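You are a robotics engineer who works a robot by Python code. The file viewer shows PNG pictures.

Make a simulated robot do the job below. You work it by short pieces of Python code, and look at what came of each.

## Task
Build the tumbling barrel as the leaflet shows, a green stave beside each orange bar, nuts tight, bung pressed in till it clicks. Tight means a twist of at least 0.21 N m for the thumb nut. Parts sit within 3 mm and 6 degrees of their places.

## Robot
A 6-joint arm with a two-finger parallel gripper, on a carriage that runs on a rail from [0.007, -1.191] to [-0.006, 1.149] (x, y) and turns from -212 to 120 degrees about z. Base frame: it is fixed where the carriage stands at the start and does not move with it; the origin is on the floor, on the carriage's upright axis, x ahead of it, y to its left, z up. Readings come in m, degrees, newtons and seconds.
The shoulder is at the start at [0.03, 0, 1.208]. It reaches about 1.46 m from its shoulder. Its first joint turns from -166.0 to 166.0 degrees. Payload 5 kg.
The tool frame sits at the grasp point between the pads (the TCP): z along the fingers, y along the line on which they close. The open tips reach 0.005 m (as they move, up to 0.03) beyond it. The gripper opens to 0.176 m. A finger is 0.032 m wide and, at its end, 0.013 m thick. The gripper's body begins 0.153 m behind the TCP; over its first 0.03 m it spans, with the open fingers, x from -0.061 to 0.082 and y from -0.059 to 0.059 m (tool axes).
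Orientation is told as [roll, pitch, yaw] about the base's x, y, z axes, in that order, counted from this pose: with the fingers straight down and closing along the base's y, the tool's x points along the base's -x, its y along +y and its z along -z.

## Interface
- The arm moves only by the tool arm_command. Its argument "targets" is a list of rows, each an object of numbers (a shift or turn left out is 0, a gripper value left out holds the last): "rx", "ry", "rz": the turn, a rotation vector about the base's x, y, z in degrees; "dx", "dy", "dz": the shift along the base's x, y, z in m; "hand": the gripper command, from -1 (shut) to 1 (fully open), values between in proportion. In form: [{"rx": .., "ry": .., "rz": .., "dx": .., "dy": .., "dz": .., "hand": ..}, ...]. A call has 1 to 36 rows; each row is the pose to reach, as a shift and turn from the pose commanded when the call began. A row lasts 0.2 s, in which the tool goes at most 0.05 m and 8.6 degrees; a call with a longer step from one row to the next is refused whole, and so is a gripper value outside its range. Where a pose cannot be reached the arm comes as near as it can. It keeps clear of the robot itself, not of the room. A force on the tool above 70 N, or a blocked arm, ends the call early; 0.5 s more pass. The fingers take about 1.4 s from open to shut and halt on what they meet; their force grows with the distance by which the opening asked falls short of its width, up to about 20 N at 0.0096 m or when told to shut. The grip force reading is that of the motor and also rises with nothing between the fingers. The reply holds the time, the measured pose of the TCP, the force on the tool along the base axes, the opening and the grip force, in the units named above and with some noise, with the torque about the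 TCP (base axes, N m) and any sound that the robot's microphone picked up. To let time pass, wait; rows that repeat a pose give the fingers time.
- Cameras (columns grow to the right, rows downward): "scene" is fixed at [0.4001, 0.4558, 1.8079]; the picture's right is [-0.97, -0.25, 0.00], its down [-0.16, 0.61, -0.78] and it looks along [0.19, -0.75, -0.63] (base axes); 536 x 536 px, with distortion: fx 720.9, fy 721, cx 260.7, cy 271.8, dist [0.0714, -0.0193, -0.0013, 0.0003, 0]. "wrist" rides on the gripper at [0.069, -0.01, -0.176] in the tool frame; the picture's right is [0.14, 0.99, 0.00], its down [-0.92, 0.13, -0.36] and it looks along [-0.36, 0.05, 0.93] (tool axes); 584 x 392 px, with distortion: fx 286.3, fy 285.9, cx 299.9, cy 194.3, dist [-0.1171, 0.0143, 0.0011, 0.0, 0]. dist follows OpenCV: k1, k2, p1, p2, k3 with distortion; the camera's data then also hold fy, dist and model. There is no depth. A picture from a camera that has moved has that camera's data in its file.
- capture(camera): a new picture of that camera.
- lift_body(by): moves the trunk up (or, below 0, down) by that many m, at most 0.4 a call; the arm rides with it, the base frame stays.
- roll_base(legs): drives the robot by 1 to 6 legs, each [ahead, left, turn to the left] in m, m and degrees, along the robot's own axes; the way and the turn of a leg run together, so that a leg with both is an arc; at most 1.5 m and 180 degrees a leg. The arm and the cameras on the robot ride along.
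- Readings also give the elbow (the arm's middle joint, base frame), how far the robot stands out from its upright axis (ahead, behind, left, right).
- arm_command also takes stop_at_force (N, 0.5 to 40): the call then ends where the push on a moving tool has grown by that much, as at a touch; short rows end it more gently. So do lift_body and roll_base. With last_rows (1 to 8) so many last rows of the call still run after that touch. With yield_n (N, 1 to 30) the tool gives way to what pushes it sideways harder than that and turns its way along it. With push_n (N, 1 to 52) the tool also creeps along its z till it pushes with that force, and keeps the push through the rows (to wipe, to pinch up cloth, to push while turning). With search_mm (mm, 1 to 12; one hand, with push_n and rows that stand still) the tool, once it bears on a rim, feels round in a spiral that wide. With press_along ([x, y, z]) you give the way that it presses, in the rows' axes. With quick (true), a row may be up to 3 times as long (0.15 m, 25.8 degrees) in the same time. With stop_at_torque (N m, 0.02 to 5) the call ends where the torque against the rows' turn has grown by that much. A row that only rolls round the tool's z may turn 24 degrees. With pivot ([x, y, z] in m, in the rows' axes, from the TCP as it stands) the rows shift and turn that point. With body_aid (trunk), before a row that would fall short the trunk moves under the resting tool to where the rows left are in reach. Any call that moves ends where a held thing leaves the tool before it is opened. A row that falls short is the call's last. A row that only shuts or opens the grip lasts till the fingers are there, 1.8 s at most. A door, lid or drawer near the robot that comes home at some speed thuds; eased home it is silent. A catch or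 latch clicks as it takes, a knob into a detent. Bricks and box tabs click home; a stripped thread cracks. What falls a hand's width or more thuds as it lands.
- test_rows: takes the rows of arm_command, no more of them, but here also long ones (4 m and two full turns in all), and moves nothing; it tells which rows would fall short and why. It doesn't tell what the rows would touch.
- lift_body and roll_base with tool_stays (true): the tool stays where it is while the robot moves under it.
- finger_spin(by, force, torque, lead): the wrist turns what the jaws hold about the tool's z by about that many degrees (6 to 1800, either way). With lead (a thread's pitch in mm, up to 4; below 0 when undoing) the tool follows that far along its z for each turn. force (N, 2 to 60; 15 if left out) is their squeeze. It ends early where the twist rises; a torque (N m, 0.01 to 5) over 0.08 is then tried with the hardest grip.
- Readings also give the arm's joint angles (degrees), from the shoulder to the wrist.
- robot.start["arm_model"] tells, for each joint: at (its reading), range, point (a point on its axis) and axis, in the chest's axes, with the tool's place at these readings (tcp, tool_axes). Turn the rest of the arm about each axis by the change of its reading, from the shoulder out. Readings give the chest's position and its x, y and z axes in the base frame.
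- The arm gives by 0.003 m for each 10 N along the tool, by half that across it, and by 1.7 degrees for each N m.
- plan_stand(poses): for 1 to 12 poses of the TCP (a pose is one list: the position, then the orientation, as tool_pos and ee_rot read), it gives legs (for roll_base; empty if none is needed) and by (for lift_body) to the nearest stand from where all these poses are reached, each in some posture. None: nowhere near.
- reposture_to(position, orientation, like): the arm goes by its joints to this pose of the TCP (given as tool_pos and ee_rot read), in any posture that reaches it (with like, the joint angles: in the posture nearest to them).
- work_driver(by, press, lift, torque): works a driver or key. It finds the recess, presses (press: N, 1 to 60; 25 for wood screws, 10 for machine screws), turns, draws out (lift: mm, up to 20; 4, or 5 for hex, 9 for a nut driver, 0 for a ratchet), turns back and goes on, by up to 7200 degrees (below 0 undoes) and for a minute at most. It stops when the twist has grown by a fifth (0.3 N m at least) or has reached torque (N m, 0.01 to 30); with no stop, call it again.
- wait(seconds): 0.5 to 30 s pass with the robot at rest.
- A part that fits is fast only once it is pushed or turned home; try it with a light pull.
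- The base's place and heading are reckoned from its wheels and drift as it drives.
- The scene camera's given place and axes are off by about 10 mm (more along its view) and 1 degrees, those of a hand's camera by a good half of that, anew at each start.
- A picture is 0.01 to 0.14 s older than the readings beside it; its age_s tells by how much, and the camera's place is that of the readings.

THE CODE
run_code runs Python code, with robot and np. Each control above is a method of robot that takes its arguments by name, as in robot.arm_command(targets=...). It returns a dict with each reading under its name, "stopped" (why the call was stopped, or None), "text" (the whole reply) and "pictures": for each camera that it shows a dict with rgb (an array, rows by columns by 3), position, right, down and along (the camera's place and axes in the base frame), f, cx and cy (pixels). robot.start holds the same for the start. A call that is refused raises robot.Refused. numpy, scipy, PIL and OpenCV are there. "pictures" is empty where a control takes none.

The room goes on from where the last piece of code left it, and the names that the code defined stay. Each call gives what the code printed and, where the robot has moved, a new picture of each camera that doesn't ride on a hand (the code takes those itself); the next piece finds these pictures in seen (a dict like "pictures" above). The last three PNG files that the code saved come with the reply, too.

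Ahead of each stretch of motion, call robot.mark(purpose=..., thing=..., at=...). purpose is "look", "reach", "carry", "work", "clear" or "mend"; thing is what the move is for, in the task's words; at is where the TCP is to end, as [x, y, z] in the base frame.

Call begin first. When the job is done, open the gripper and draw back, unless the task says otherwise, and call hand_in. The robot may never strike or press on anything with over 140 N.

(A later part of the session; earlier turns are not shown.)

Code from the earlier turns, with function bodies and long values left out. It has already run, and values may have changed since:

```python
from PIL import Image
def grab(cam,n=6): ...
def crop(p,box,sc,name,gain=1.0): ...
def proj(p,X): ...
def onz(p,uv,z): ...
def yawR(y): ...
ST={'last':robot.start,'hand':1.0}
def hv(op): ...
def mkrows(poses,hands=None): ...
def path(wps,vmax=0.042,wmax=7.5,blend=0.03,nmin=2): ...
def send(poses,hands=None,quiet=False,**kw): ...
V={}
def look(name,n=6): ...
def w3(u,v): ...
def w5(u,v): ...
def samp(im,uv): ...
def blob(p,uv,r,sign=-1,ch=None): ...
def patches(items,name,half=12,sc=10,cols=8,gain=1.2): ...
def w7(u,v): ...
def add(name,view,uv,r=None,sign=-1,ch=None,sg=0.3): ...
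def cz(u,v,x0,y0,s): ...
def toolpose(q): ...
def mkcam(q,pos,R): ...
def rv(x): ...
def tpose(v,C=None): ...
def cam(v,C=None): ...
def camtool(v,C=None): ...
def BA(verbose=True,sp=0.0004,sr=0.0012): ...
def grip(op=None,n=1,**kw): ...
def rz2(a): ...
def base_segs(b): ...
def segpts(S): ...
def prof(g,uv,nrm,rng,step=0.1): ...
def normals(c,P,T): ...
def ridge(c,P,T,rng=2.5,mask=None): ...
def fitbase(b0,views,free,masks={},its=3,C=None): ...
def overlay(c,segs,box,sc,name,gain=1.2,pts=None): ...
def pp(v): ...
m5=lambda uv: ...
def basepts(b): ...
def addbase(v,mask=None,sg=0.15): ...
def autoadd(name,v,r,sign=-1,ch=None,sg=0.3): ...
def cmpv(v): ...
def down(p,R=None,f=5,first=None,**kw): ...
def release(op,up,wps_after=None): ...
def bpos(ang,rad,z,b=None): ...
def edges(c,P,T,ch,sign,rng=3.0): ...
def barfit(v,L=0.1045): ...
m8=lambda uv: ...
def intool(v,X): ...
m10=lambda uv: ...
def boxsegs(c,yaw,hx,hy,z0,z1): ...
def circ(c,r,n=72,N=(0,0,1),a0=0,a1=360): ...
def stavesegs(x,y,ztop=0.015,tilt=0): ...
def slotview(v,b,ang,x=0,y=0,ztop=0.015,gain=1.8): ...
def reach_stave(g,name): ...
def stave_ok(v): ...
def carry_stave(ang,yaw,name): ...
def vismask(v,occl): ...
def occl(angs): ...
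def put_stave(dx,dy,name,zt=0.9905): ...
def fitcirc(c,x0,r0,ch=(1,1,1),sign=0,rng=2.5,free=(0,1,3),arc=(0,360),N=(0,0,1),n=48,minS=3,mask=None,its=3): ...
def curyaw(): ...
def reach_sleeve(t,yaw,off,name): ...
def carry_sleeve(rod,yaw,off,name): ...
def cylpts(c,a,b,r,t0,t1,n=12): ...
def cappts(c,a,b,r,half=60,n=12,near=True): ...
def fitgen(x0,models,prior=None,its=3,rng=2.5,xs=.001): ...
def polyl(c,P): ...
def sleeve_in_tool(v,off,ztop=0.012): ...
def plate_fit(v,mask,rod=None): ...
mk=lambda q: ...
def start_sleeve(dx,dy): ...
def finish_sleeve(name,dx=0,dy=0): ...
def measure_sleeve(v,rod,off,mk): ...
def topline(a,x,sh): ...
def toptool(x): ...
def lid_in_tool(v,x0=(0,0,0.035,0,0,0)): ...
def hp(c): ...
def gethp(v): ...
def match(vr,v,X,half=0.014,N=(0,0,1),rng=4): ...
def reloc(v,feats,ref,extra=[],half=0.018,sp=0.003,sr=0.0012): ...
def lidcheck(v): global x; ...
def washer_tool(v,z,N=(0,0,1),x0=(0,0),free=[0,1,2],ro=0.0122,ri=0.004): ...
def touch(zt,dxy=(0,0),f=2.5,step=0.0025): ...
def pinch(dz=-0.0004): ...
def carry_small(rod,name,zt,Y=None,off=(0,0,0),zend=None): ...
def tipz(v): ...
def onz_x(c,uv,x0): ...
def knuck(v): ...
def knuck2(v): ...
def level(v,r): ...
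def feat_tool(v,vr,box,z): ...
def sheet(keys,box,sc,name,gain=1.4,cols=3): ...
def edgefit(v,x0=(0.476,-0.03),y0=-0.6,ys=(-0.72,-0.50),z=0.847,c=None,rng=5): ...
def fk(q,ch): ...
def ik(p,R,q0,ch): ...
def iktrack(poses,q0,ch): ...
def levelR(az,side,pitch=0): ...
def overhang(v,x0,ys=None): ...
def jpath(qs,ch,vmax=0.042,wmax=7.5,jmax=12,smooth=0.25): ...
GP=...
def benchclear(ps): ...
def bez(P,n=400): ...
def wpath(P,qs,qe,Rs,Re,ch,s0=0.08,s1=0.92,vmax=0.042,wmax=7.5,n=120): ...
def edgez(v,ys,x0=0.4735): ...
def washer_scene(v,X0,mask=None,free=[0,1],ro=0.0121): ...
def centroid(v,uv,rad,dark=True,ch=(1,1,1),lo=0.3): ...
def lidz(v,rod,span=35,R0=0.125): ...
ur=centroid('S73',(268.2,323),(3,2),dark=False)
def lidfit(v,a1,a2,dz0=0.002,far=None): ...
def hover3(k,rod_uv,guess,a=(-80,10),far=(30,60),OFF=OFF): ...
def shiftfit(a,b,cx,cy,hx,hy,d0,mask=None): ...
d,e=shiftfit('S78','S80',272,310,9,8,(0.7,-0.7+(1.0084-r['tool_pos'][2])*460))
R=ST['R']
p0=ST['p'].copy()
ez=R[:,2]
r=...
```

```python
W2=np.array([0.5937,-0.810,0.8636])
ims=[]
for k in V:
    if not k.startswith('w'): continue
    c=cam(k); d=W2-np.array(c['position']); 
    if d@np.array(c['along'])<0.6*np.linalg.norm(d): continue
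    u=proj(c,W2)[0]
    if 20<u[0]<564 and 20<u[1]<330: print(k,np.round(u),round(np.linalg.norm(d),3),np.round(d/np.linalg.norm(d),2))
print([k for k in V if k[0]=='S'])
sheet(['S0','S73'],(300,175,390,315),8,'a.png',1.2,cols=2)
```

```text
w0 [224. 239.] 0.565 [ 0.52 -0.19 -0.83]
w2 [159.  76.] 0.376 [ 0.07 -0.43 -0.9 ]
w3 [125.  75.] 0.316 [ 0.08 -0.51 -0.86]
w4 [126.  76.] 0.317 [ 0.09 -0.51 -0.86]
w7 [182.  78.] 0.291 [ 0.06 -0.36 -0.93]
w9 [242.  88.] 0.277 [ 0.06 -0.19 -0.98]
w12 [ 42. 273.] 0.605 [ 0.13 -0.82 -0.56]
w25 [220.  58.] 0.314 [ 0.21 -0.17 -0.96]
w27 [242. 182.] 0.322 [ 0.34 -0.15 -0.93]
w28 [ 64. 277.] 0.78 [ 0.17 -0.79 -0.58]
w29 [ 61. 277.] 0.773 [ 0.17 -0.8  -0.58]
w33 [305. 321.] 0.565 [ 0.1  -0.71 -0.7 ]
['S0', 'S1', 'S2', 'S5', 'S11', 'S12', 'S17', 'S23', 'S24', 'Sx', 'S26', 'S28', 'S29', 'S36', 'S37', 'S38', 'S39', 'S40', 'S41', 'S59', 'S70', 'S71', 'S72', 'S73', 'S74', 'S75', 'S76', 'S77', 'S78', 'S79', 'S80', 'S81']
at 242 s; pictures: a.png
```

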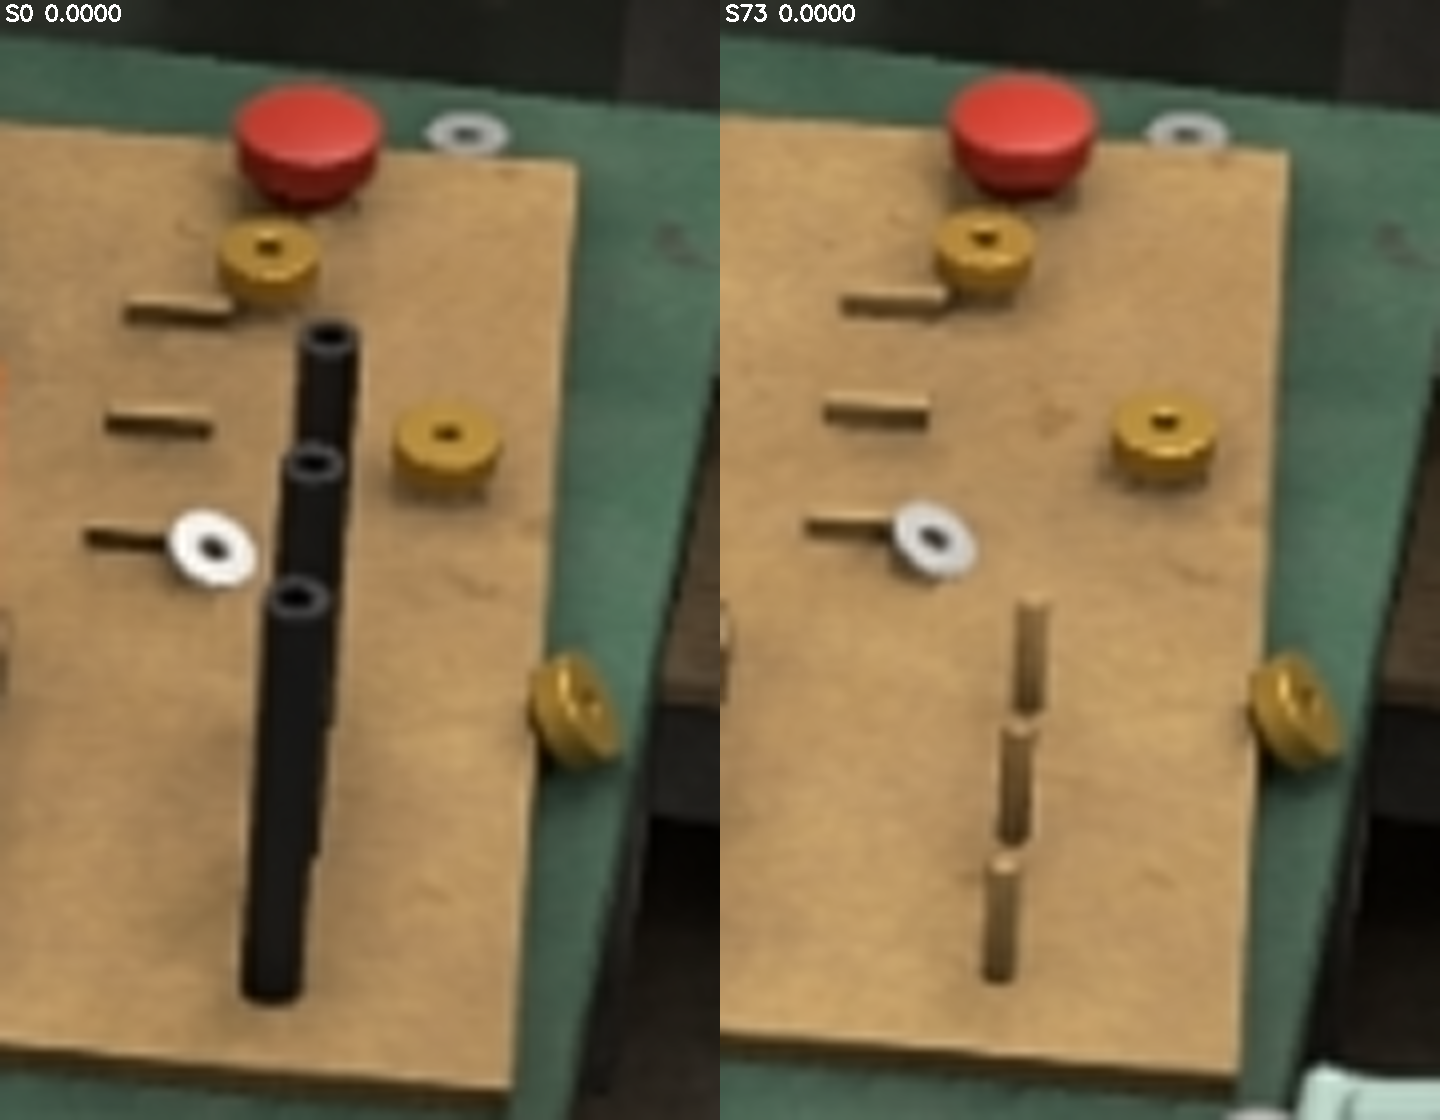

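```python
def nrm(a): n=np.array([a[0],a[1],1.]); return n/np.linalg.norm(n)
ks=['w7','w9','w25','w27','w2','w3']
def ringm(k,ro=0.0121): return (cam(k),lambda x:circ(x[:3],ro,40,nrm(x[3:5])),(0,0,1),0,12)
x,e,n=fitgen(np.r_[W2,-0.45,0.15],[ringm(k) for k in ['w9','w25','w27','S0']],rng=3,its=4,xs=[.001]*3+[.05]*2); print(x,e,n,'tilt',np.degrees(np.arccos(nrm(x[3:5])[2])),'az',np.degrees(np.arctan2(x[4],x[3]))); xW2=x
ims=[]
for k in ks:
    c=cam(k); u=proj(c,W2)[0].astype(int); overlay(c,[circ(x[:3],0.012,40,nrm(x[3:5]),a1=369)[0]],(u[0]-32,u[1]-32,u[0]+32,u[1]+32),8,'a.png',1.1); ims.append(np.array(Image.open('a.png')))
Image.fromarray(np.vstack([np.hstack(ims[:3]),np.hstack(ims[3:])])).save('a.png')
cS=cam('S73')
for nm,(u,v,h,z) in dict(w2=(326.5,243.5,8,0.8636),nutA=(355.5,230,9,0.868),nutB=(333,207,8,0.868),bung=(338,192,11,0.875),nutC=(371.5,263.5,8,0.86),w3=(358,190.5,3,0.849),corner=(362,305,6,0.857)).items():
    d,e=shiftfit('S41' if nm!='corner' else 'S36','S73',u,v,h if nm!='w3' else 7,h,(0,-1)); print(nm,d,round(e,1),(onz(cS,np.array([u,v])+d,z)[0]-onz(cS,np.array([u,v]),z)[0])*1e3)
```

```text
[ 0.5938 -0.8098  0.8641 -0.3957  0.2147] 0.1 [40, 40, 12, 40] tilt 24.23715532284261 az 151.51200023690035
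w2 [27.2525 -7.2439] 21.4 [-52.9593 -39.7249   0.    ]
nutA [-1.2292 -1.7016] 16.7 [ 3.6073 -5.8479  0.    ]
nutB [-6.385  -3.9163] 12.9 [ 17.2461 -12.935    0.    ]
bung [-9.6804  1.7117] 8.1 [20.7728 12.3486  0.    ]
nutC [ 0.3156 -0.4073] 10.6 [-0.4517 -1.5298  0.    ]
w3 [-4.5067 -2.1457] 1.3 [12.0766 -7.2911  0.    ]
corner [ 0.8756 -1.9506] 1.3 [-0.8296 -6.1619  0.    ]
at 242 s; pictures: a.png
```

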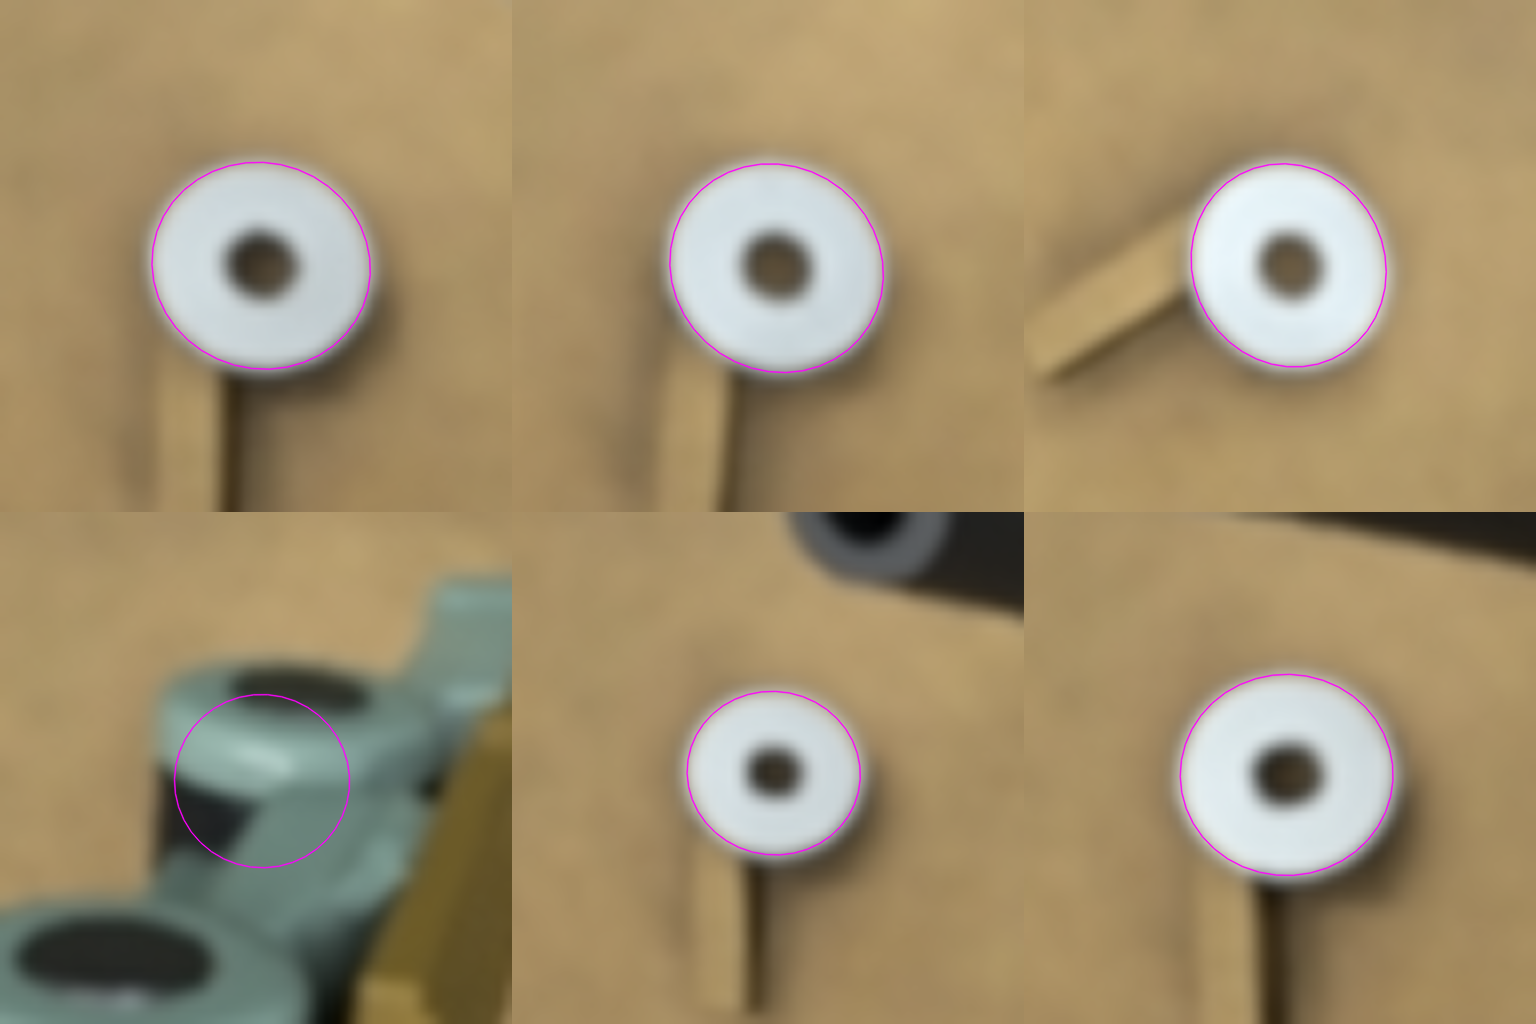

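```python
for nm,(u,v,h,z) in dict(w2=(326.5,243.5,7,0.8636),nutA=(355.5,230,8,0.868),nutB=(333,207,7,0.868),bung=(338,192,10,0.875),nutC=(371.5,263.5,7,0.86)).items():
    d,e=shiftfit('S0','S73',u-(2 if nm=='w2' else 0),v,h-(2 if nm=='w2' else 0),h,(0,-1)); print(nm,d,round(e,1),(onz(cS,np.array([u,v])+d,z)[0]-onz(cS,np.array([u,v]),z)[0])*1e3)
ch=np.array(ST['last']['chest position']); qn=np.array(ST['last']['joint angles']); p0=ST['p'].copy()
Y=yawR(-28.5); hov=np.array([0.5945,-0.8148,0.915])
qa,_=ik(p0,ST['R'],qn,ch); qe,e=ik(hov,Y,[46,50,0,100,0,25,-17],ch); print(qa,qe,e)
ps,Q=wpath(bez([p0,p0+[-0.01,-0.10,0.04],hov+[0,0.06,0.12],hov+[0,0,0.06],hov]),qa,qe,ST['R'],Y,ch,s0=0.03,s1=0.88)
print(len(ps)); print(np.round(Q)); print(np.round([np.r_[p,R[:,2],(p+GP@R.T)[:,2].min()] for p,R in ps],3)); print(robot.test_rows(targets=mkrows(ps))['text'])
```

```text
w2 [ 0.3656 -1.374 ] 13.4 [ 0.1401 -5.1303  0.    ]
nutA [-0.2693 -1.3852] 2.0 [ 1.3724 -5.1162  0.    ]
nutB [-0.5662 -1.1991] 3.3 [ 2.14   -4.6463  0.    ]
bung [-0.79   -1.0171] 2.8 [ 2.5624 -3.9994  0.    ]
nutC [0.0559 0.0633] 2.3 [-0.1415  0.1882 -0.    ]
[  48.0729   64.3505    0.      100.5667 -127.0908  -99.2385  -78.0242] [ 47.3762  48.9101   0.      95.1372   0.0071  35.9502 -18.8748] 2.220446049250313e-14
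30
[[  49.   64.    0.  101. -126.  -98.  -78.]
 [  52.   62.    0.  105. -123.  -95.  -76.]
 [  54.   60.    0.  108. -119.  -91.  -74.]
 [  55.   58.    0.  112. -115.  -87.  -73.]
 [  57.   55.    0.  115. -112.  -83.  -71.]
 [  58.   53.    0.  118. -108.  -79.  -69.]
 [  59.   51.    0.  121. -104.  -75.  -67.]
 [  59.   48.    0.  124.  -99.  -69.  -65.]
 [  59.   46.    0.  126.  -95.  -65.  -63.]
 [  59.   43.    0.  128.  -90.  -60.  -61.]
 [  59.   41.    0.  129.  -85.  -55.  -59.]
 [  57.   39.    0.  130.  -80.  -49.  -56.]
 [  56.   37.    0.  131.  -75.  -44.  -54.]
 [  55.   36.    0.  131.  -70.  -39.  -52.]
 [  53.   35.    0.  130.  -65.  -33.  -49.]
 [  51.   35.    0.  129.  -60.  -28.  -47.]
 [  49.   34.    0.  128.  -54.  -21.  -44.]
 [  48.   35.    0.  126.  -49.  -16.  -42.]
 [  47.   35.    0.  124.  -44.  -11.  -39.]
 [  46.   36.    0.  122.  -39.   -5.  -37.]
 [  45.   37.    0.  119.  -34.    0.  -35.]
 [  44.   37.    0.  117.  -30.    4.  -33.]
 [  44.   39.    0.  114.  -25.   10.  -30.]
 [  44.   40.    0.  111.  -20.   15.  -28.]
 [  44.   41.    0.  108.  -16.   19.  -26.]
 [  45.   43.    0.  104.  -11.   24.  -24.]
 [  45.   44.    0.  102.   -7.   28.  -22.]
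 [  46.   45.    0.   98.   -3.   33.  -20.]
 [  47.   48.    0.   96.   -0.   36.  -19.]
 [  47.   49.    0.   95.    0.   36.  -19.]]
[[ 0.603 -0.46   1.012  0.221  0.975 -0.016  0.943]
 [ 0.602 -0.473  1.016  0.314  0.948 -0.047  0.948]
 [ 0.601 -0.485  1.019  0.415  0.905 -0.087  0.954]
 [ 0.601 -0.498  1.021  0.506  0.852 -0.133  0.959]
 [ 0.6   -0.511  1.023  0.586  0.789 -0.184  0.965]
 [ 0.599 -0.525  1.025  0.652  0.718 -0.241  0.972]
 [ 0.599 -0.54   1.027  0.706  0.64  -0.303  0.978]
 [ 0.598 -0.556  1.028  0.745  0.557 -0.366  0.98 ]
 [ 0.598 -0.572  1.028  0.771  0.469 -0.431  0.979]
 [ 0.597 -0.588  1.028  0.782  0.379 -0.495  0.978]
 [ 0.597 -0.607  1.028  0.78   0.287 -0.556  0.977]
 [ 0.596 -0.624  1.027  0.765  0.196 -0.613  0.976]
 [ 0.596 -0.642  1.025  0.738  0.108 -0.666  0.974]
 [ 0.596 -0.66   1.023  0.702  0.025 -0.712  0.972]
 [ 0.595 -0.678  1.02   0.656 -0.051 -0.753  0.969]
 [ 0.595 -0.695  1.016  0.603 -0.119 -0.789  0.966]
 [ 0.595 -0.71   1.012  0.544 -0.176 -0.82   0.962]
 [ 0.595 -0.725  1.007  0.483 -0.222 -0.847  0.958]
 [ 0.595 -0.738  1.002  0.419 -0.257 -0.871  0.954]
 [ 0.595 -0.751  0.997  0.356 -0.279 -0.892  0.95 ]
 [ 0.595 -0.762  0.991  0.294 -0.289 -0.911  0.945]
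 [ 0.595 -0.771  0.986  0.236 -0.288 -0.928  0.94 ]
 [ 0.595 -0.78   0.979  0.183 -0.275 -0.944  0.935]
 [ 0.595 -0.787  0.973  0.135 -0.251 -0.959  0.93 ]
 [ 0.595 -0.793  0.967  0.094 -0.216 -0.972  0.926]
 [ 0.595 -0.798  0.961  0.061 -0.173 -0.983  0.921]
 [ 0.595 -0.803  0.955  0.036 -0.121 -0.992  0.917]
 [ 0.595 -0.807  0.947  0.019 -0.062 -0.998  0.912]
 [ 0.594 -0.813  0.931  0.008 -0.009 -1.     0.898]
 [ 0.594 -0.815  0.915  0.     0.    -1.     0.882]]
would fall short: row 27 (row 27: joint 6 at its end (1 is at the shoulder); short by 0.007 m and 310.0 degrees; another posture of the arm reaches the last pose; with body_aid the robot looks for a place from which the rows are in reach)
at 242 s; pictures: scene
```

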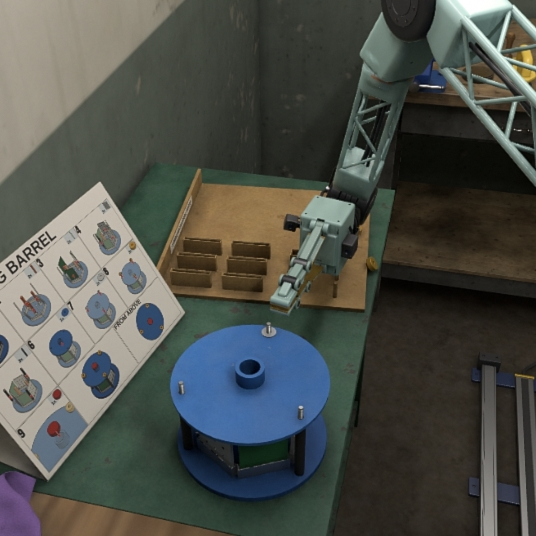

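```python
Y=yawR(95); hov=np.array([0.5612,-1.0585,0.897])
qe,e=ik(hov,Y,[57,60,0,70,0,45,-150],ch); print(qe,e)
for s1 in (0.85,0.8,0.9):
    ps,Q=wpath(bez([p0,p0+[-0.01,-0.15,0.03],hov+[0,0.10,0.14],hov+[0,0,0.07],hov]),qa,qe,ST['R'],Y,ch,s0=0.03,s1=s1)
    print(s1,len(ps),np.round(Q[:,5]), robot.test_rows(targets=mkrows(ps))['text'])
ps,Q=wpath(bez([p0,p0+[-0.01,-0.15,0.03],hov+[0,0.10,0.14],hov+[0,0,0.07],hov]),qa,qe,ST['R'],Y,ch,s0=0.03,s1=0.85)
print(np.round(Q)); print(np.round([np.r_[p,R[:,2],(p+GP@R.T)[:,2].min()] for p,R in ps],3))
```

```text
[  58.2308   62.7075    0.       62.8843    0.0064   54.4057 -153.229 ] 3.3306690738754696e-14
0.85 25 [-98. -95. -91. -86. -81. -77. -72. -67. -61. -56. -50. -44. -37. -29. -22. -14.  -6.   4.  13.  24.  34.  43.  51.  54.  54.] every row is in reach
0.8 25 [-98. -95. -90. -85. -80. -77. -70. -65. -60. -55. -48. -42. -35. -28. -20. -11.  -1.   7.  17.  27.  37.  47.  54.  54.  54.] every row is in reach
0.9 25 [-98. -95. -91. -87. -83. -78. -72. -68. -62. -57. -51. -45. -38. -32. -25. -17.  -8.   1.  11.  20.  30.  39.  48.  54.  54.] every row is in reach
[[  50.   64.    0.  101. -126.  -98.  -79.]
 [  52.   62.    0.  103. -124.  -95.  -80.]
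 [  54.   60.    0.  107. -120.  -91.  -82.]
 [  56.   57.    0.  110. -116.  -86.  -84.]
 [  58.   55.    0.  113. -112.  -81.  -87.]
 [  60.   53.    0.  116. -108.  -77.  -89.]
 [  61.   50.    0.  119. -105.  -72.  -91.]
 [  62.   48.    0.  121. -101.  -67.  -94.]
 [  62.   45.    0.  123.  -95.  -61.  -97.]
 [  62.   43.    0.  124.  -92.  -56.  -99.]
 [  61.   41.    0.  124.  -86.  -50. -102.]
 [  61.   39.    0.  125.  -81.  -44. -105.]
 [  60.   38.    0.  124.  -76.  -37. -108.]
 [  58.   37.    0.  123.  -69.  -29. -112.]
 [  56.   37.    0.  120.  -63.  -22. -116.]
 [  55.   38.    0.  117.  -56.  -14. -120.]
 [  54.   39.    0.  114.  -50.   -6. -124.]
 [  52.   41.    0.  108.  -42.    4. -128.]
 [  52.   44.    0.  101.  -34.   13. -133.]
 [  52.   47.    0.   93.  -25.   24. -138.]
 [  53.   51.    0.   85.  -17.   34. -143.]
 [  55.   54.    0.   76.   -9.   43. -148.]
 [  57.   58.    0.   69.   -2.   51. -152.]
 [  58.   61.    0.   64.    0.   54. -153.]
 [  58.   63.    0.   63.    0.   54. -153.]]
[[ 0.603 -0.463  1.01   0.217  0.976 -0.018  0.941]
 [ 0.602 -0.482  1.013  0.311  0.949 -0.056  0.947]
 [ 0.6   -0.501  1.016  0.417  0.903 -0.105  0.952]
 [ 0.599 -0.519  1.018  0.514  0.843 -0.16   0.958]
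 [ 0.597 -0.539  1.019  0.598  0.771 -0.22   0.965]
 [ 0.596 -0.561  1.021  0.667  0.688 -0.285  0.972]
 [ 0.594 -0.584  1.022  0.721  0.597 -0.352  0.975]
 [ 0.592 -0.608  1.023  0.758  0.499 -0.421  0.974]
 [ 0.59  -0.633  1.024  0.779  0.395 -0.488  0.974]
 [ 0.588 -0.661  1.024  0.783  0.287 -0.552  0.973]
 [ 0.586 -0.69   1.024  0.771  0.178 -0.611  0.973]
 [ 0.583 -0.72   1.023  0.743  0.069 -0.666  0.972]
 [ 0.581 -0.753  1.021  0.699 -0.038 -0.714  0.971]
 [ 0.578 -0.785  1.019  0.638 -0.14  -0.758  0.971]
 [ 0.576 -0.82   1.016  0.561 -0.234 -0.794  0.969]
 [ 0.573 -0.855  1.011  0.469 -0.313 -0.826  0.967]
 [ 0.571 -0.891  1.005  0.364 -0.371 -0.854  0.963]
 [ 0.568 -0.925  0.997  0.252 -0.402 -0.88   0.958]
 [ 0.566 -0.957  0.988  0.142 -0.396 -0.907  0.95 ]
 [ 0.564 -0.985  0.978  0.052 -0.349 -0.936  0.938]
 [ 0.563 -1.009  0.966 -0.004 -0.268 -0.963  0.927]
 [ 0.562 -1.027  0.954 -0.023 -0.164 -0.986  0.917]
 [ 0.562 -1.041  0.941 -0.008 -0.05  -0.999  0.907]
 [ 0.561 -1.056  0.913  0.004 -0.006 -1.     0.88 ]
 [ 0.561 -1.058  0.897 -0.    -0.    -1.     0.864]]
at 242 s; pictures: scene
```

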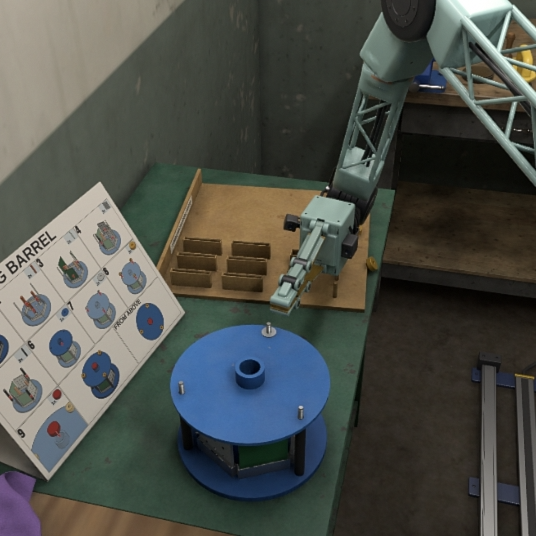

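```python
robot.mark(purpose='reach',thing='washer',at=[0.5612,-1.0585,0.8795])
r=send(ps,[None]*3+[hv(0.032)]*(len(ps)-3)); look('w82',8); crop(V['w82'],(0,0,584,392),2,'a.png',1.2)
tp,tR=tpose('w82'); w=washer_tool('w82',tp[2]-0.8485,x0=(-0.005,0),free=[0,1]); W3=tp+tR@w[0]; print(w,W3)
overlay(cam('w82'),[circ(W3,0.012)[0]],(230,110,380,260),6,'b.png',1.3)
```

```text
t 247.8 pos [0.5594, -1.063, 0.8956] rot [0.0, -0.2, 95.2] F [-0.2, -0.2, 0.2] T [-0.01, -0.06, -0.03] open 0.0324 ff 0.0 J [58.6, 63.1, 0.0, 62.0, 0.1, 55.1, -153.7] stop None
    {"joints allow a turn about the tool's z of": [320.0, -20.0]}
    err mm [-1.8 -4.5 -1.4]
(array([-0.0061, -0.0024,  0.0473]), 0.2, [48, 24]) [ 0.5612 -1.0575  0.8485]
at 248 s; pictures: scene, a.png, b.png
```

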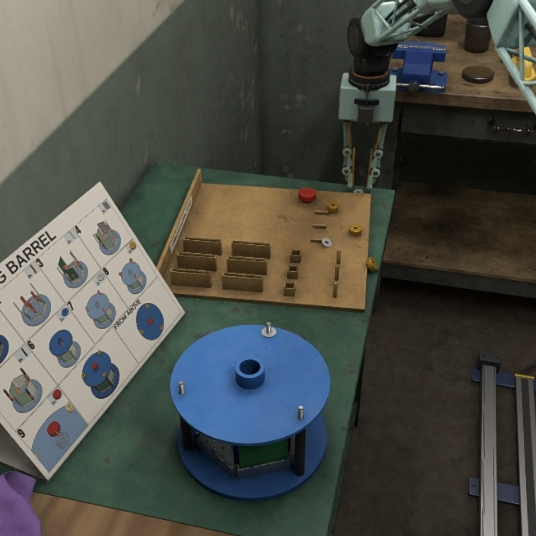

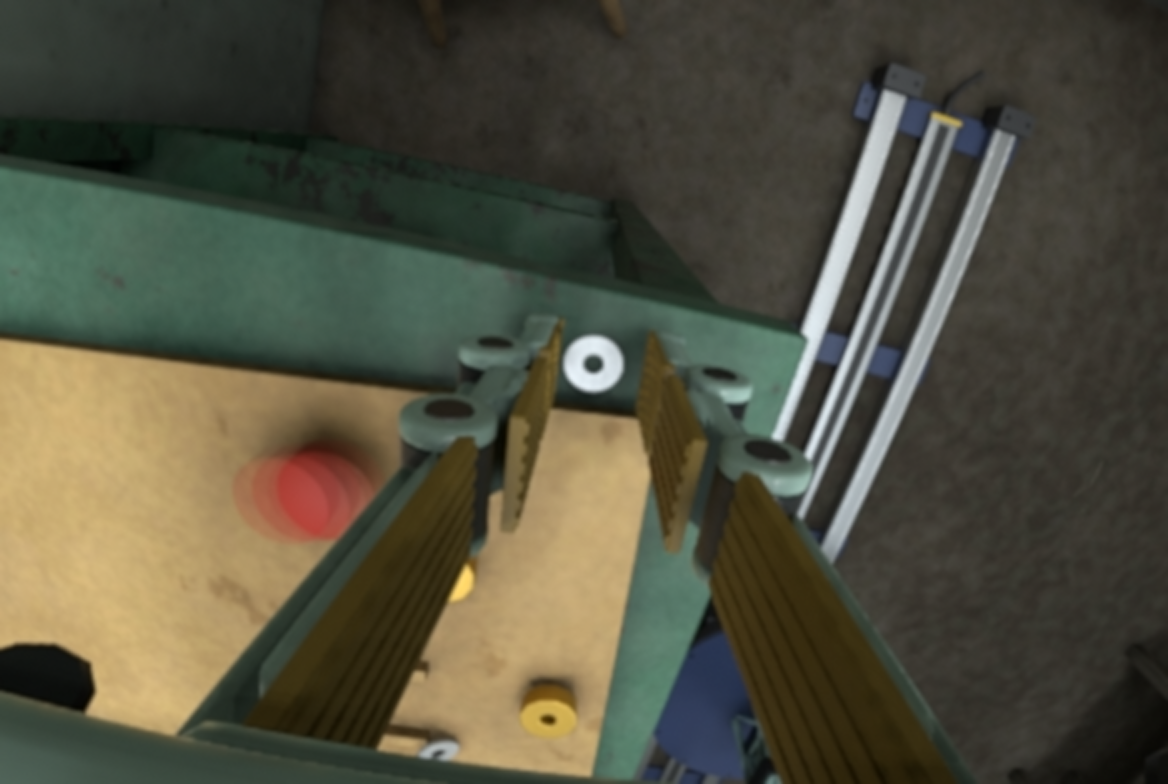

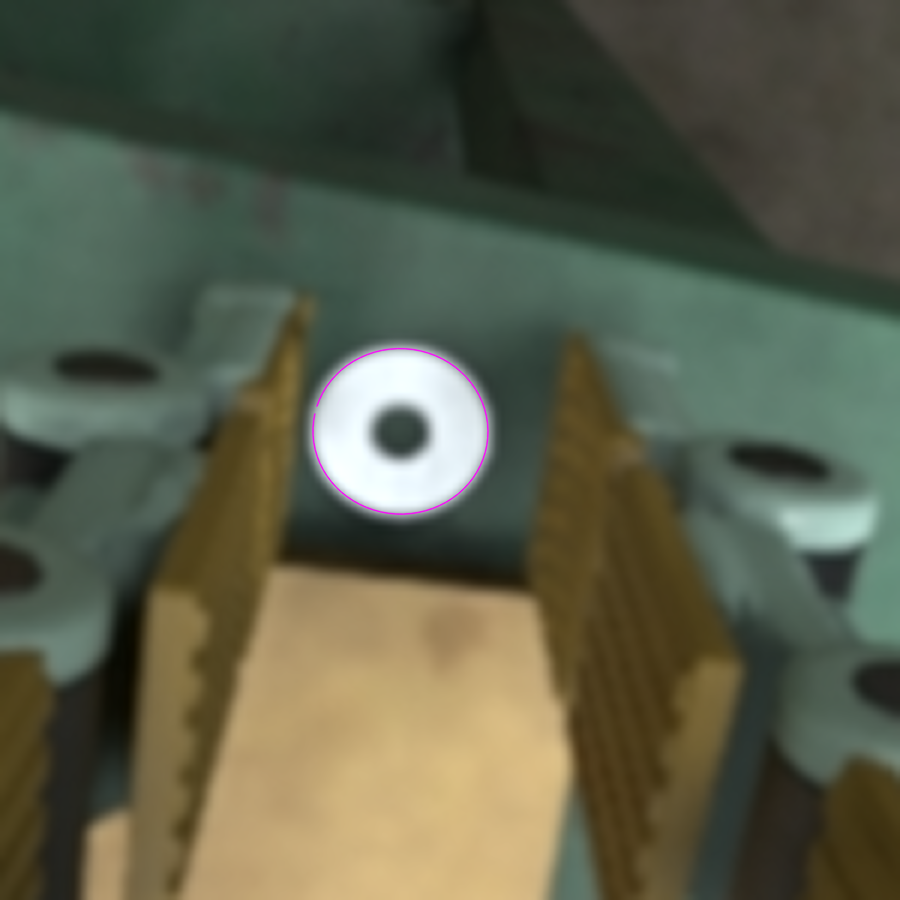

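```python
print(r['text'])
import time
for i in range(3):
    c=robot.capture(camera='scene'); print(c.get('t'),c['text'][:200])
V['S82']=grab('scene',8); look('w83',6)
sheet(['S73','S82'],(270,165,400,275),7,'a.png',1.2,cols=2); crop(V['w83'],(0,120,400,392),3,'b.png',1.2)
```

```text
t: 247.8
tool_pos: [0.5594, -1.063, 0.8956]
ee_rot: [0.0, -0.2, 95.2]
force: [-0.2, -0.2, 0.2]
wrist_torque: [-0.01, -0.06, -0.03]
opening: 0.0324
finger_force: 0.0
joint angles: [58.6, 63.1, 0.0, 62.0, 0.1, 55.1, -153.7]
elbow: [0.3476, -0.7131, 1.4617]
joints allow a turn about the tool's z of: [320.0, -20.0]
trunk travel left (down, up): [-0.175, 0.175]
robot x, y, heading: [0.0008, -0.2022, 0.0]
stands out: [0.624, 0.247, 1.583, 1.218]
chest position: [0.0011, -0.2029, 1.2094]
chest axes: [[1.0, 0.002, 0.0], [-0.002, 1.0, 0.0], [0.0, 0.0, 1.0]]
None taken
None taken
None taken
at 248 s; pictures: a.png, b.png
```

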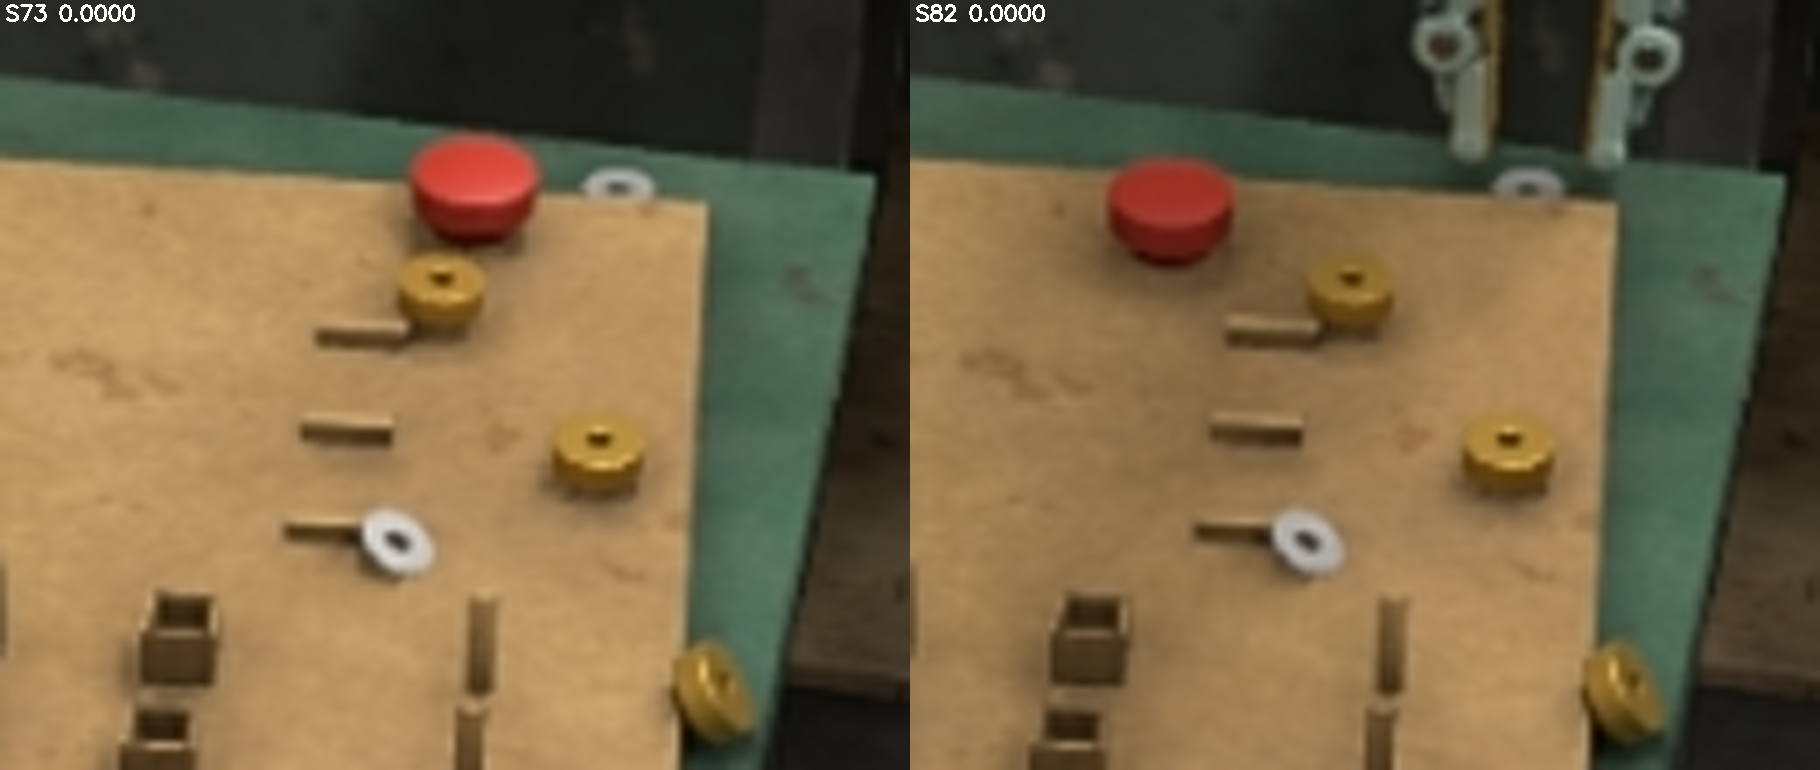

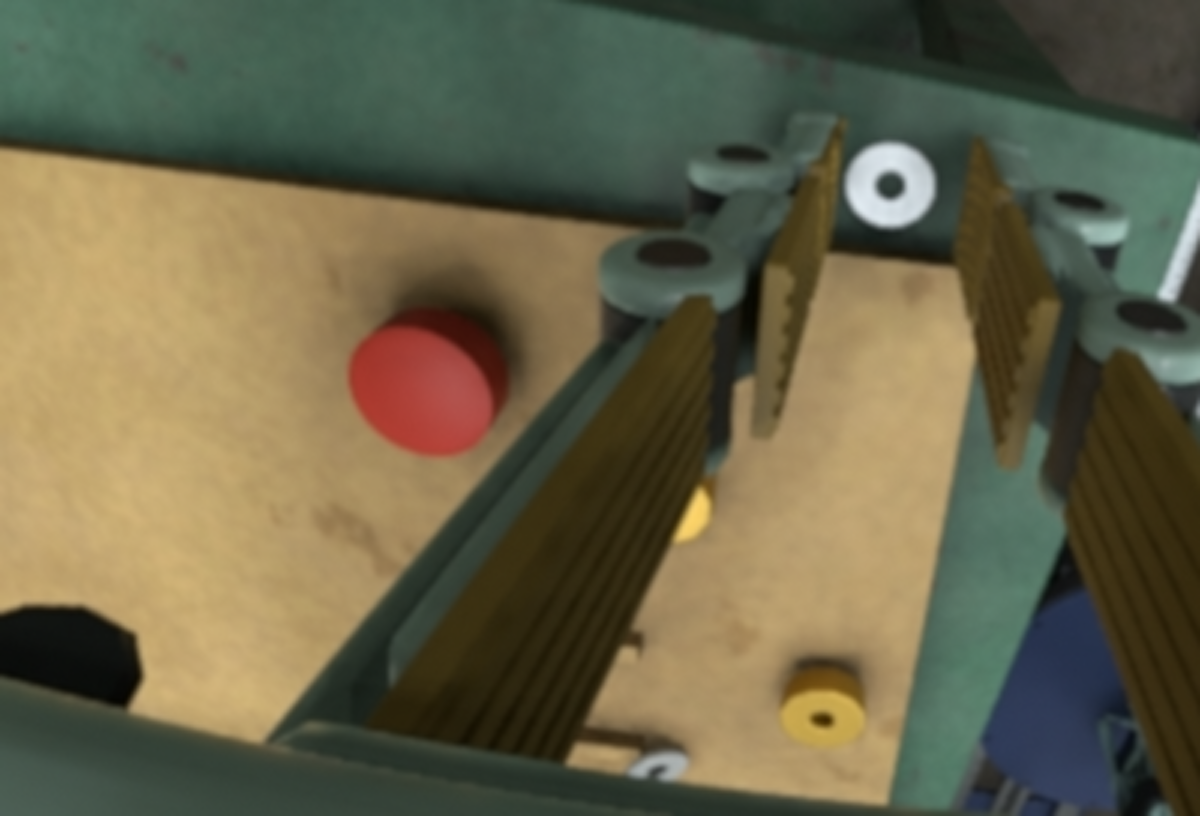

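```python
v='w83'; ct=camtool(v); tp,tR=tpose(v)
print('tray edge',onz(ct,np.array([[230+290/6,110+566/6],[230+530/6,110+596/6]])-0.42,tp[2]-0.857))
c=cam(v); print('bench corner',onz(c,np.array([[805/2,340/2]]),0.847),'tray corner',onz(c,np.array([[650/2,420/2]]),0.857))
(x,e,n),fn=edgefit(v,x0=(0.4745,0.003),y0=-1.06,ys=(-1.09,-0.85)); print(x[0],np.degrees(x[1]),e,n,'inside',(W3[0]-x[0])*1e3); E3=x[0]
overlay(c,[fn(x)[0]],(290,140,430,392),4,'a.png',1.3)
```

```text
tray edge [[-0.0244 -0.0148  0.0388]
 [-0.024   0.0182  0.0388]]
bench corner [[ 0.4781 -1.0875  0.847 ]] tray corner [[ 0.5331 -1.0418  0.857 ]]
0.4718880324238227 -1.4523530955129014 0.59 [53] inside 89.33694563452266
at 248 s; pictures: a.png
```

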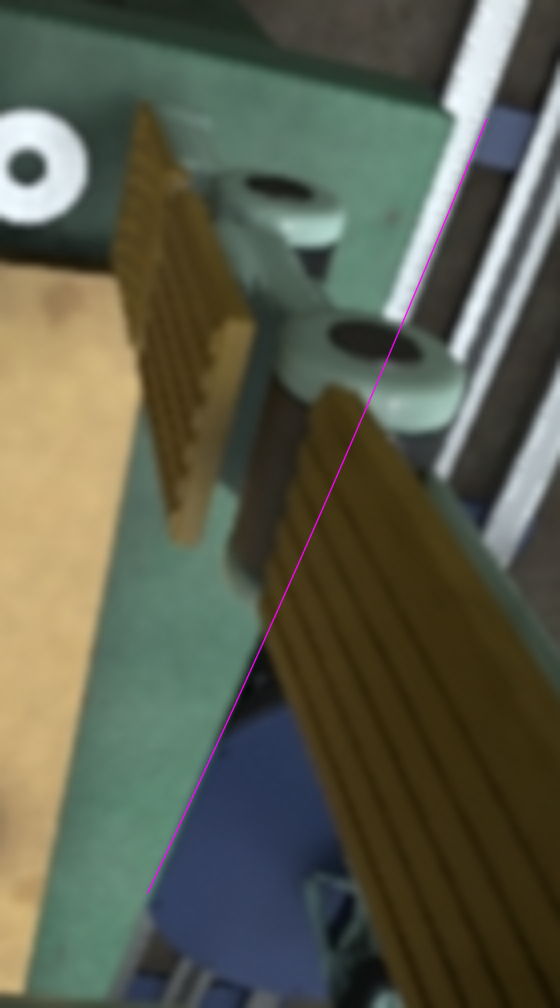

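```python
R=ST['R']; p0=ST['p'].copy(); d=np.array([0.002,0.001,-0.0135])
r=send([(p0+d*np.array([a,a,b]),R) for a,b in [(0.6,0.3),(1,0.65),(1,0.9),(1,1)]]); look('w84',6)
tp,tR=tpose('w84'); w=washer_tool('w84',tp[2]-0.8485,x0=(-0.005,0),free=[0,1]); print(w)
if abs(w[0][1])<0.003 and r['force'][2]<3:
    robot.mark(purpose='work',thing='washer',at=[0.482,-1.063,0.8795])
    play=0.0162-0.012+w[0][1]; p0=ST['p'].copy(); d=np.array([-(0.084-0.008+play),-0.003,0]); print(play,d)
    ps=[(p0,R)]*3+[(p0+d*a,R) for a in (0.04,0.12,0.23,0.36,0.49,0.62,0.74,0.84,0.92,0.97,1.0)]
    r=send(ps,push_n=2.5); look('w85',8); crop(V['w85'],(240,100,370,260),6,'a.png',1.4)
```

```text
t 249.2 pos [0.5613, -1.0598, 0.8844] rot [-0.1, 0.1, 95.2] F [-1.2, 0.2, -0.3] T [0.04, -0.04, 0.03] open 0.0324 ff 0.2 J [58.4, 63.5, 0.0, 62.7, 0.0, 53.6, -153.5] stop None
    {"joints allow a turn about the tool's z of": [320.0, -20.0]}
    err mm [-1.9 -2.3  0.9]
(array([-0.004 ,  0.0003,  0.0356]), 0.2, [48, 24])
0.0045269222005214155 [-0.0805 -0.003   0.    ]
t 252.3 pos [0.4816, -1.0629, 0.8812] rot [-0.3, 0.1, 95.3] F [0.8, -0.1, 1.0] T [0.03, -0.08, 0.05] open 0.0324 ff 0.2 J [62.5, 60.3, 0.0, 71.1, 0.3, 48.4, -157.8] stop None
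    {"joints allow a turn about the tool's z of": [330.0, -10.0]}
    err mm [0. 0. 0.]
at 252 s; pictures: scene, a.png
```

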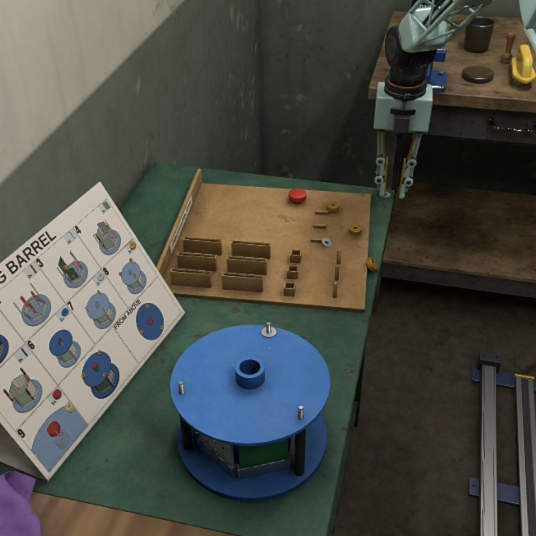

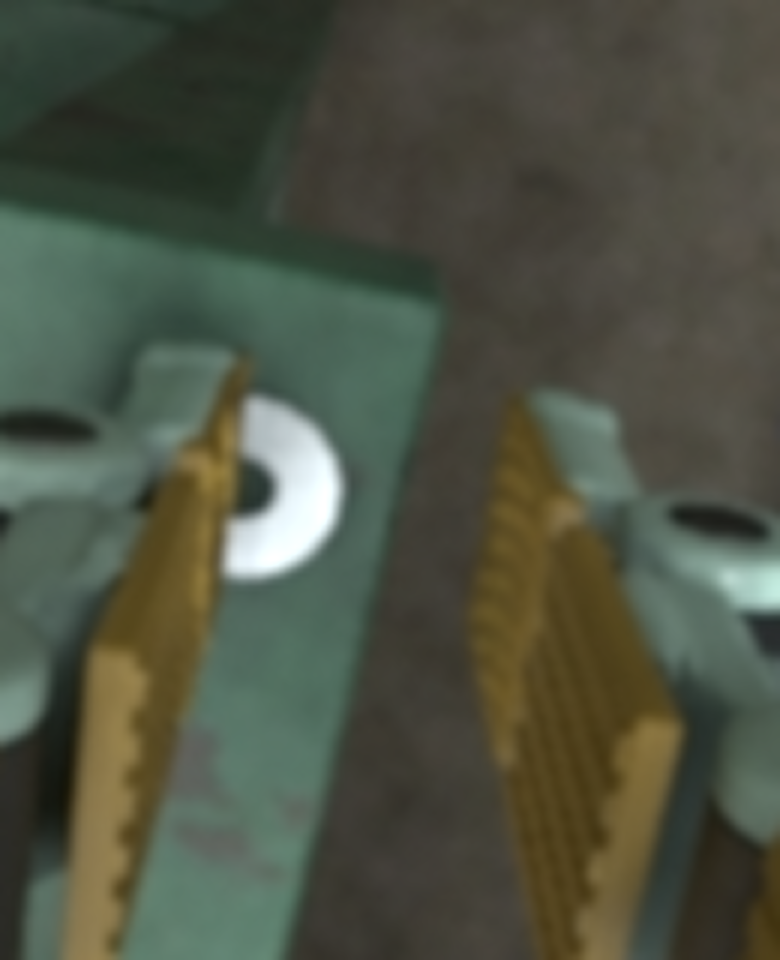

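```python
V['S85']=grab('scene',8); sheet(['S82','S85'],(280,175,330,215),16,'b.png',1.2,cols=2)
def overhang2(v,x0,ys=(-1.082,-1.0),mask=None,e0=0.477):
    tp,tR=tpose(v); ct=camtool(v); z=tp[2]-0.8495
    ms=[(ct,lambda y:circ(np.r_[y,z],0.0122,48),(1,1,1),0,25),(ct,lambda y:circ(np.r_[y,z],0.004,24),(1,1,1),0,25)]
    if mask: ms=[m+(mask,) for m in ms]
    y,e,n=fitgen(np.array(x0),ms,rng=4,its=4); W=tp+tR@np.r_[y,z]
    (x,e2,n2),fn=edgefit(v,x0=(e0,0.003),y0=W[1],ys=ys,z=0.8475); print('washer tool',np.round(y,4),e,n,'base',W,'edge',x[0],np.degrees(x[1]),e2,n2,'inside mm',(W[0]-x[0])*1e3)
    overlay(cam(v),[fn(x)[0],circ(W,0.012)[0]],(240,100,370,260),6,'a.png',1.4); return W,x[0],y
W3,E3,y=overhang2('w85',(-0.002,-0.0145),mask=lambda q:q[:,0]>281.5-(q[:,1]-165)*0.11)
```

```text
washer tool [-0.0021 -0.0151] 0.09 [25, 13] base [ 0.4958 -1.0602  0.8496] edge 0.4761527298716826 0.8098842564136925 0.18 [80] inside mm 19.608559695331206
at 252 s; pictures: b.png, a.png
```

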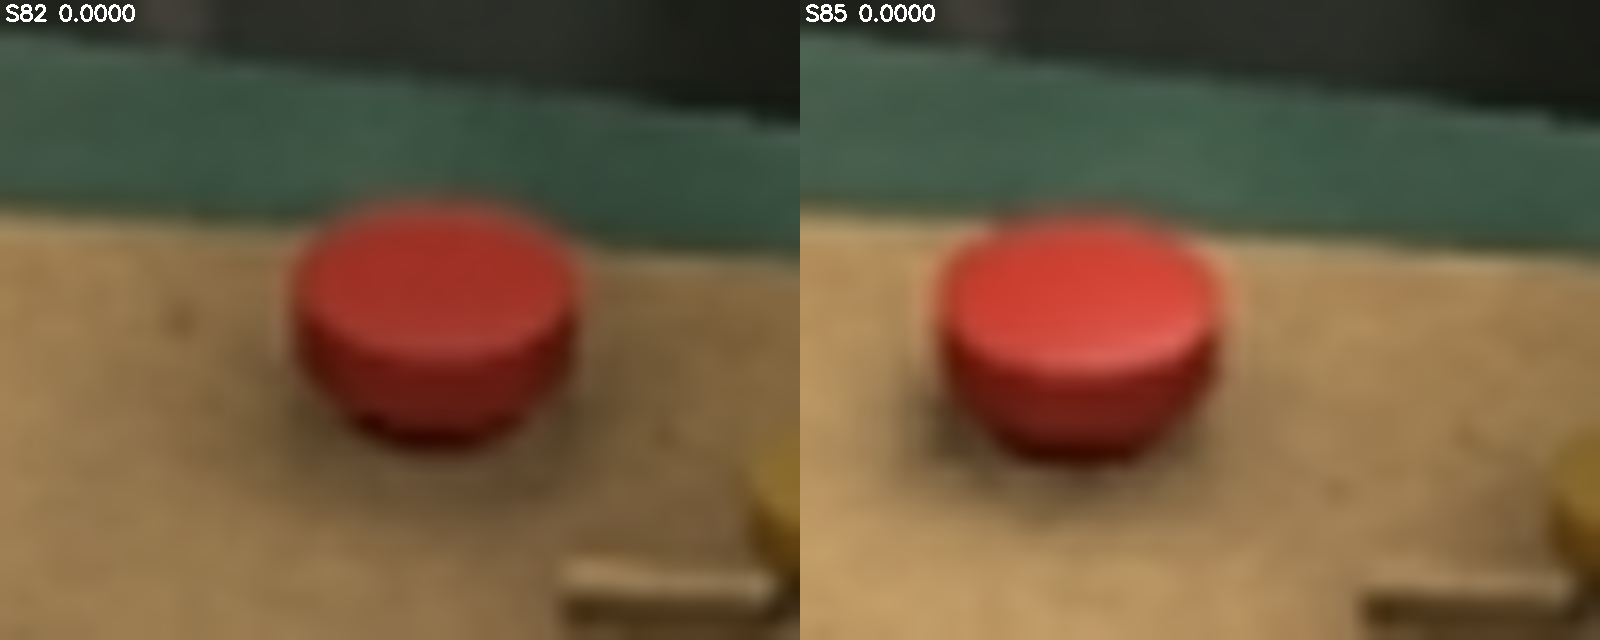

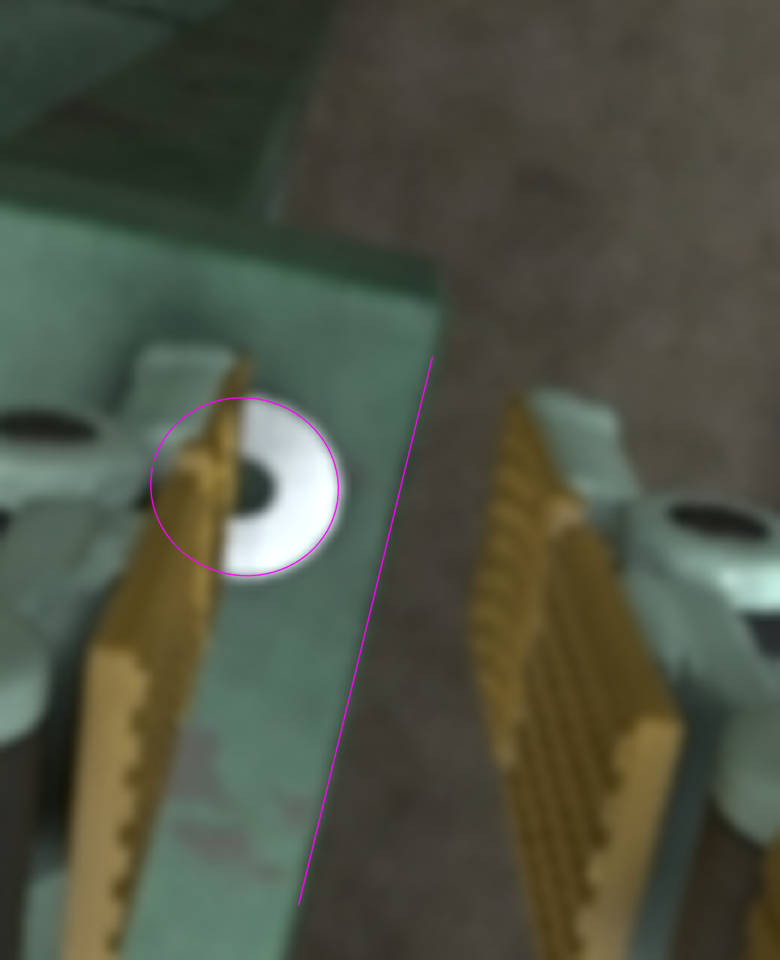

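```python
R=ST['R']; p0=ST['p'].copy(); d=np.array([-0.0155,0,0])
r=send([(p0+d*a,R) for a in (0.05,0.2,0.42,0.64,0.83,0.95,1.0)],push_n=3.5); look('w86',8)
W3,E3,y=overhang2('w86',(-0.002,-0.0151),mask=lambda q:q[:,0]>281.5-(q[:,1]-165)*0.11,ys=(-1.04,-0.97))
V['S86']=grab('scene',8); print(shiftfit('S85','S86',297,196,10,9,(0,0))); crop(V['w86'],(240,100,370,260),6,'b.png',1.4)
```

```text
t 253.9 pos [0.4661, -1.0629, 0.8811] rot [-0.4, 0.1, 95.3] F [0.9, 0.3, 3.0] T [0.04, -0.08, 0.01] open 0.0324 ff 0.1 J [63.4, 59.8, 0.0, 72.4, 0.4, 47.7, -158.7] stop None
    {"joints allow a turn about the tool's z of": [330.0, -10.0]}
    err mm [0. 0. 0.]
washer tool [-0.0011 -0.0189] 0.09 [19, 5] base [ 0.484  -1.06    0.8496] edge 0.47487718356526887 0.36737936947454475 0.1 [80] inside mm 9.093523967848071
(array([-0.0144,  0.0041]), np.float64(0.4206189657817099))
at 254 s; pictures: scene, a.png, b.png
```

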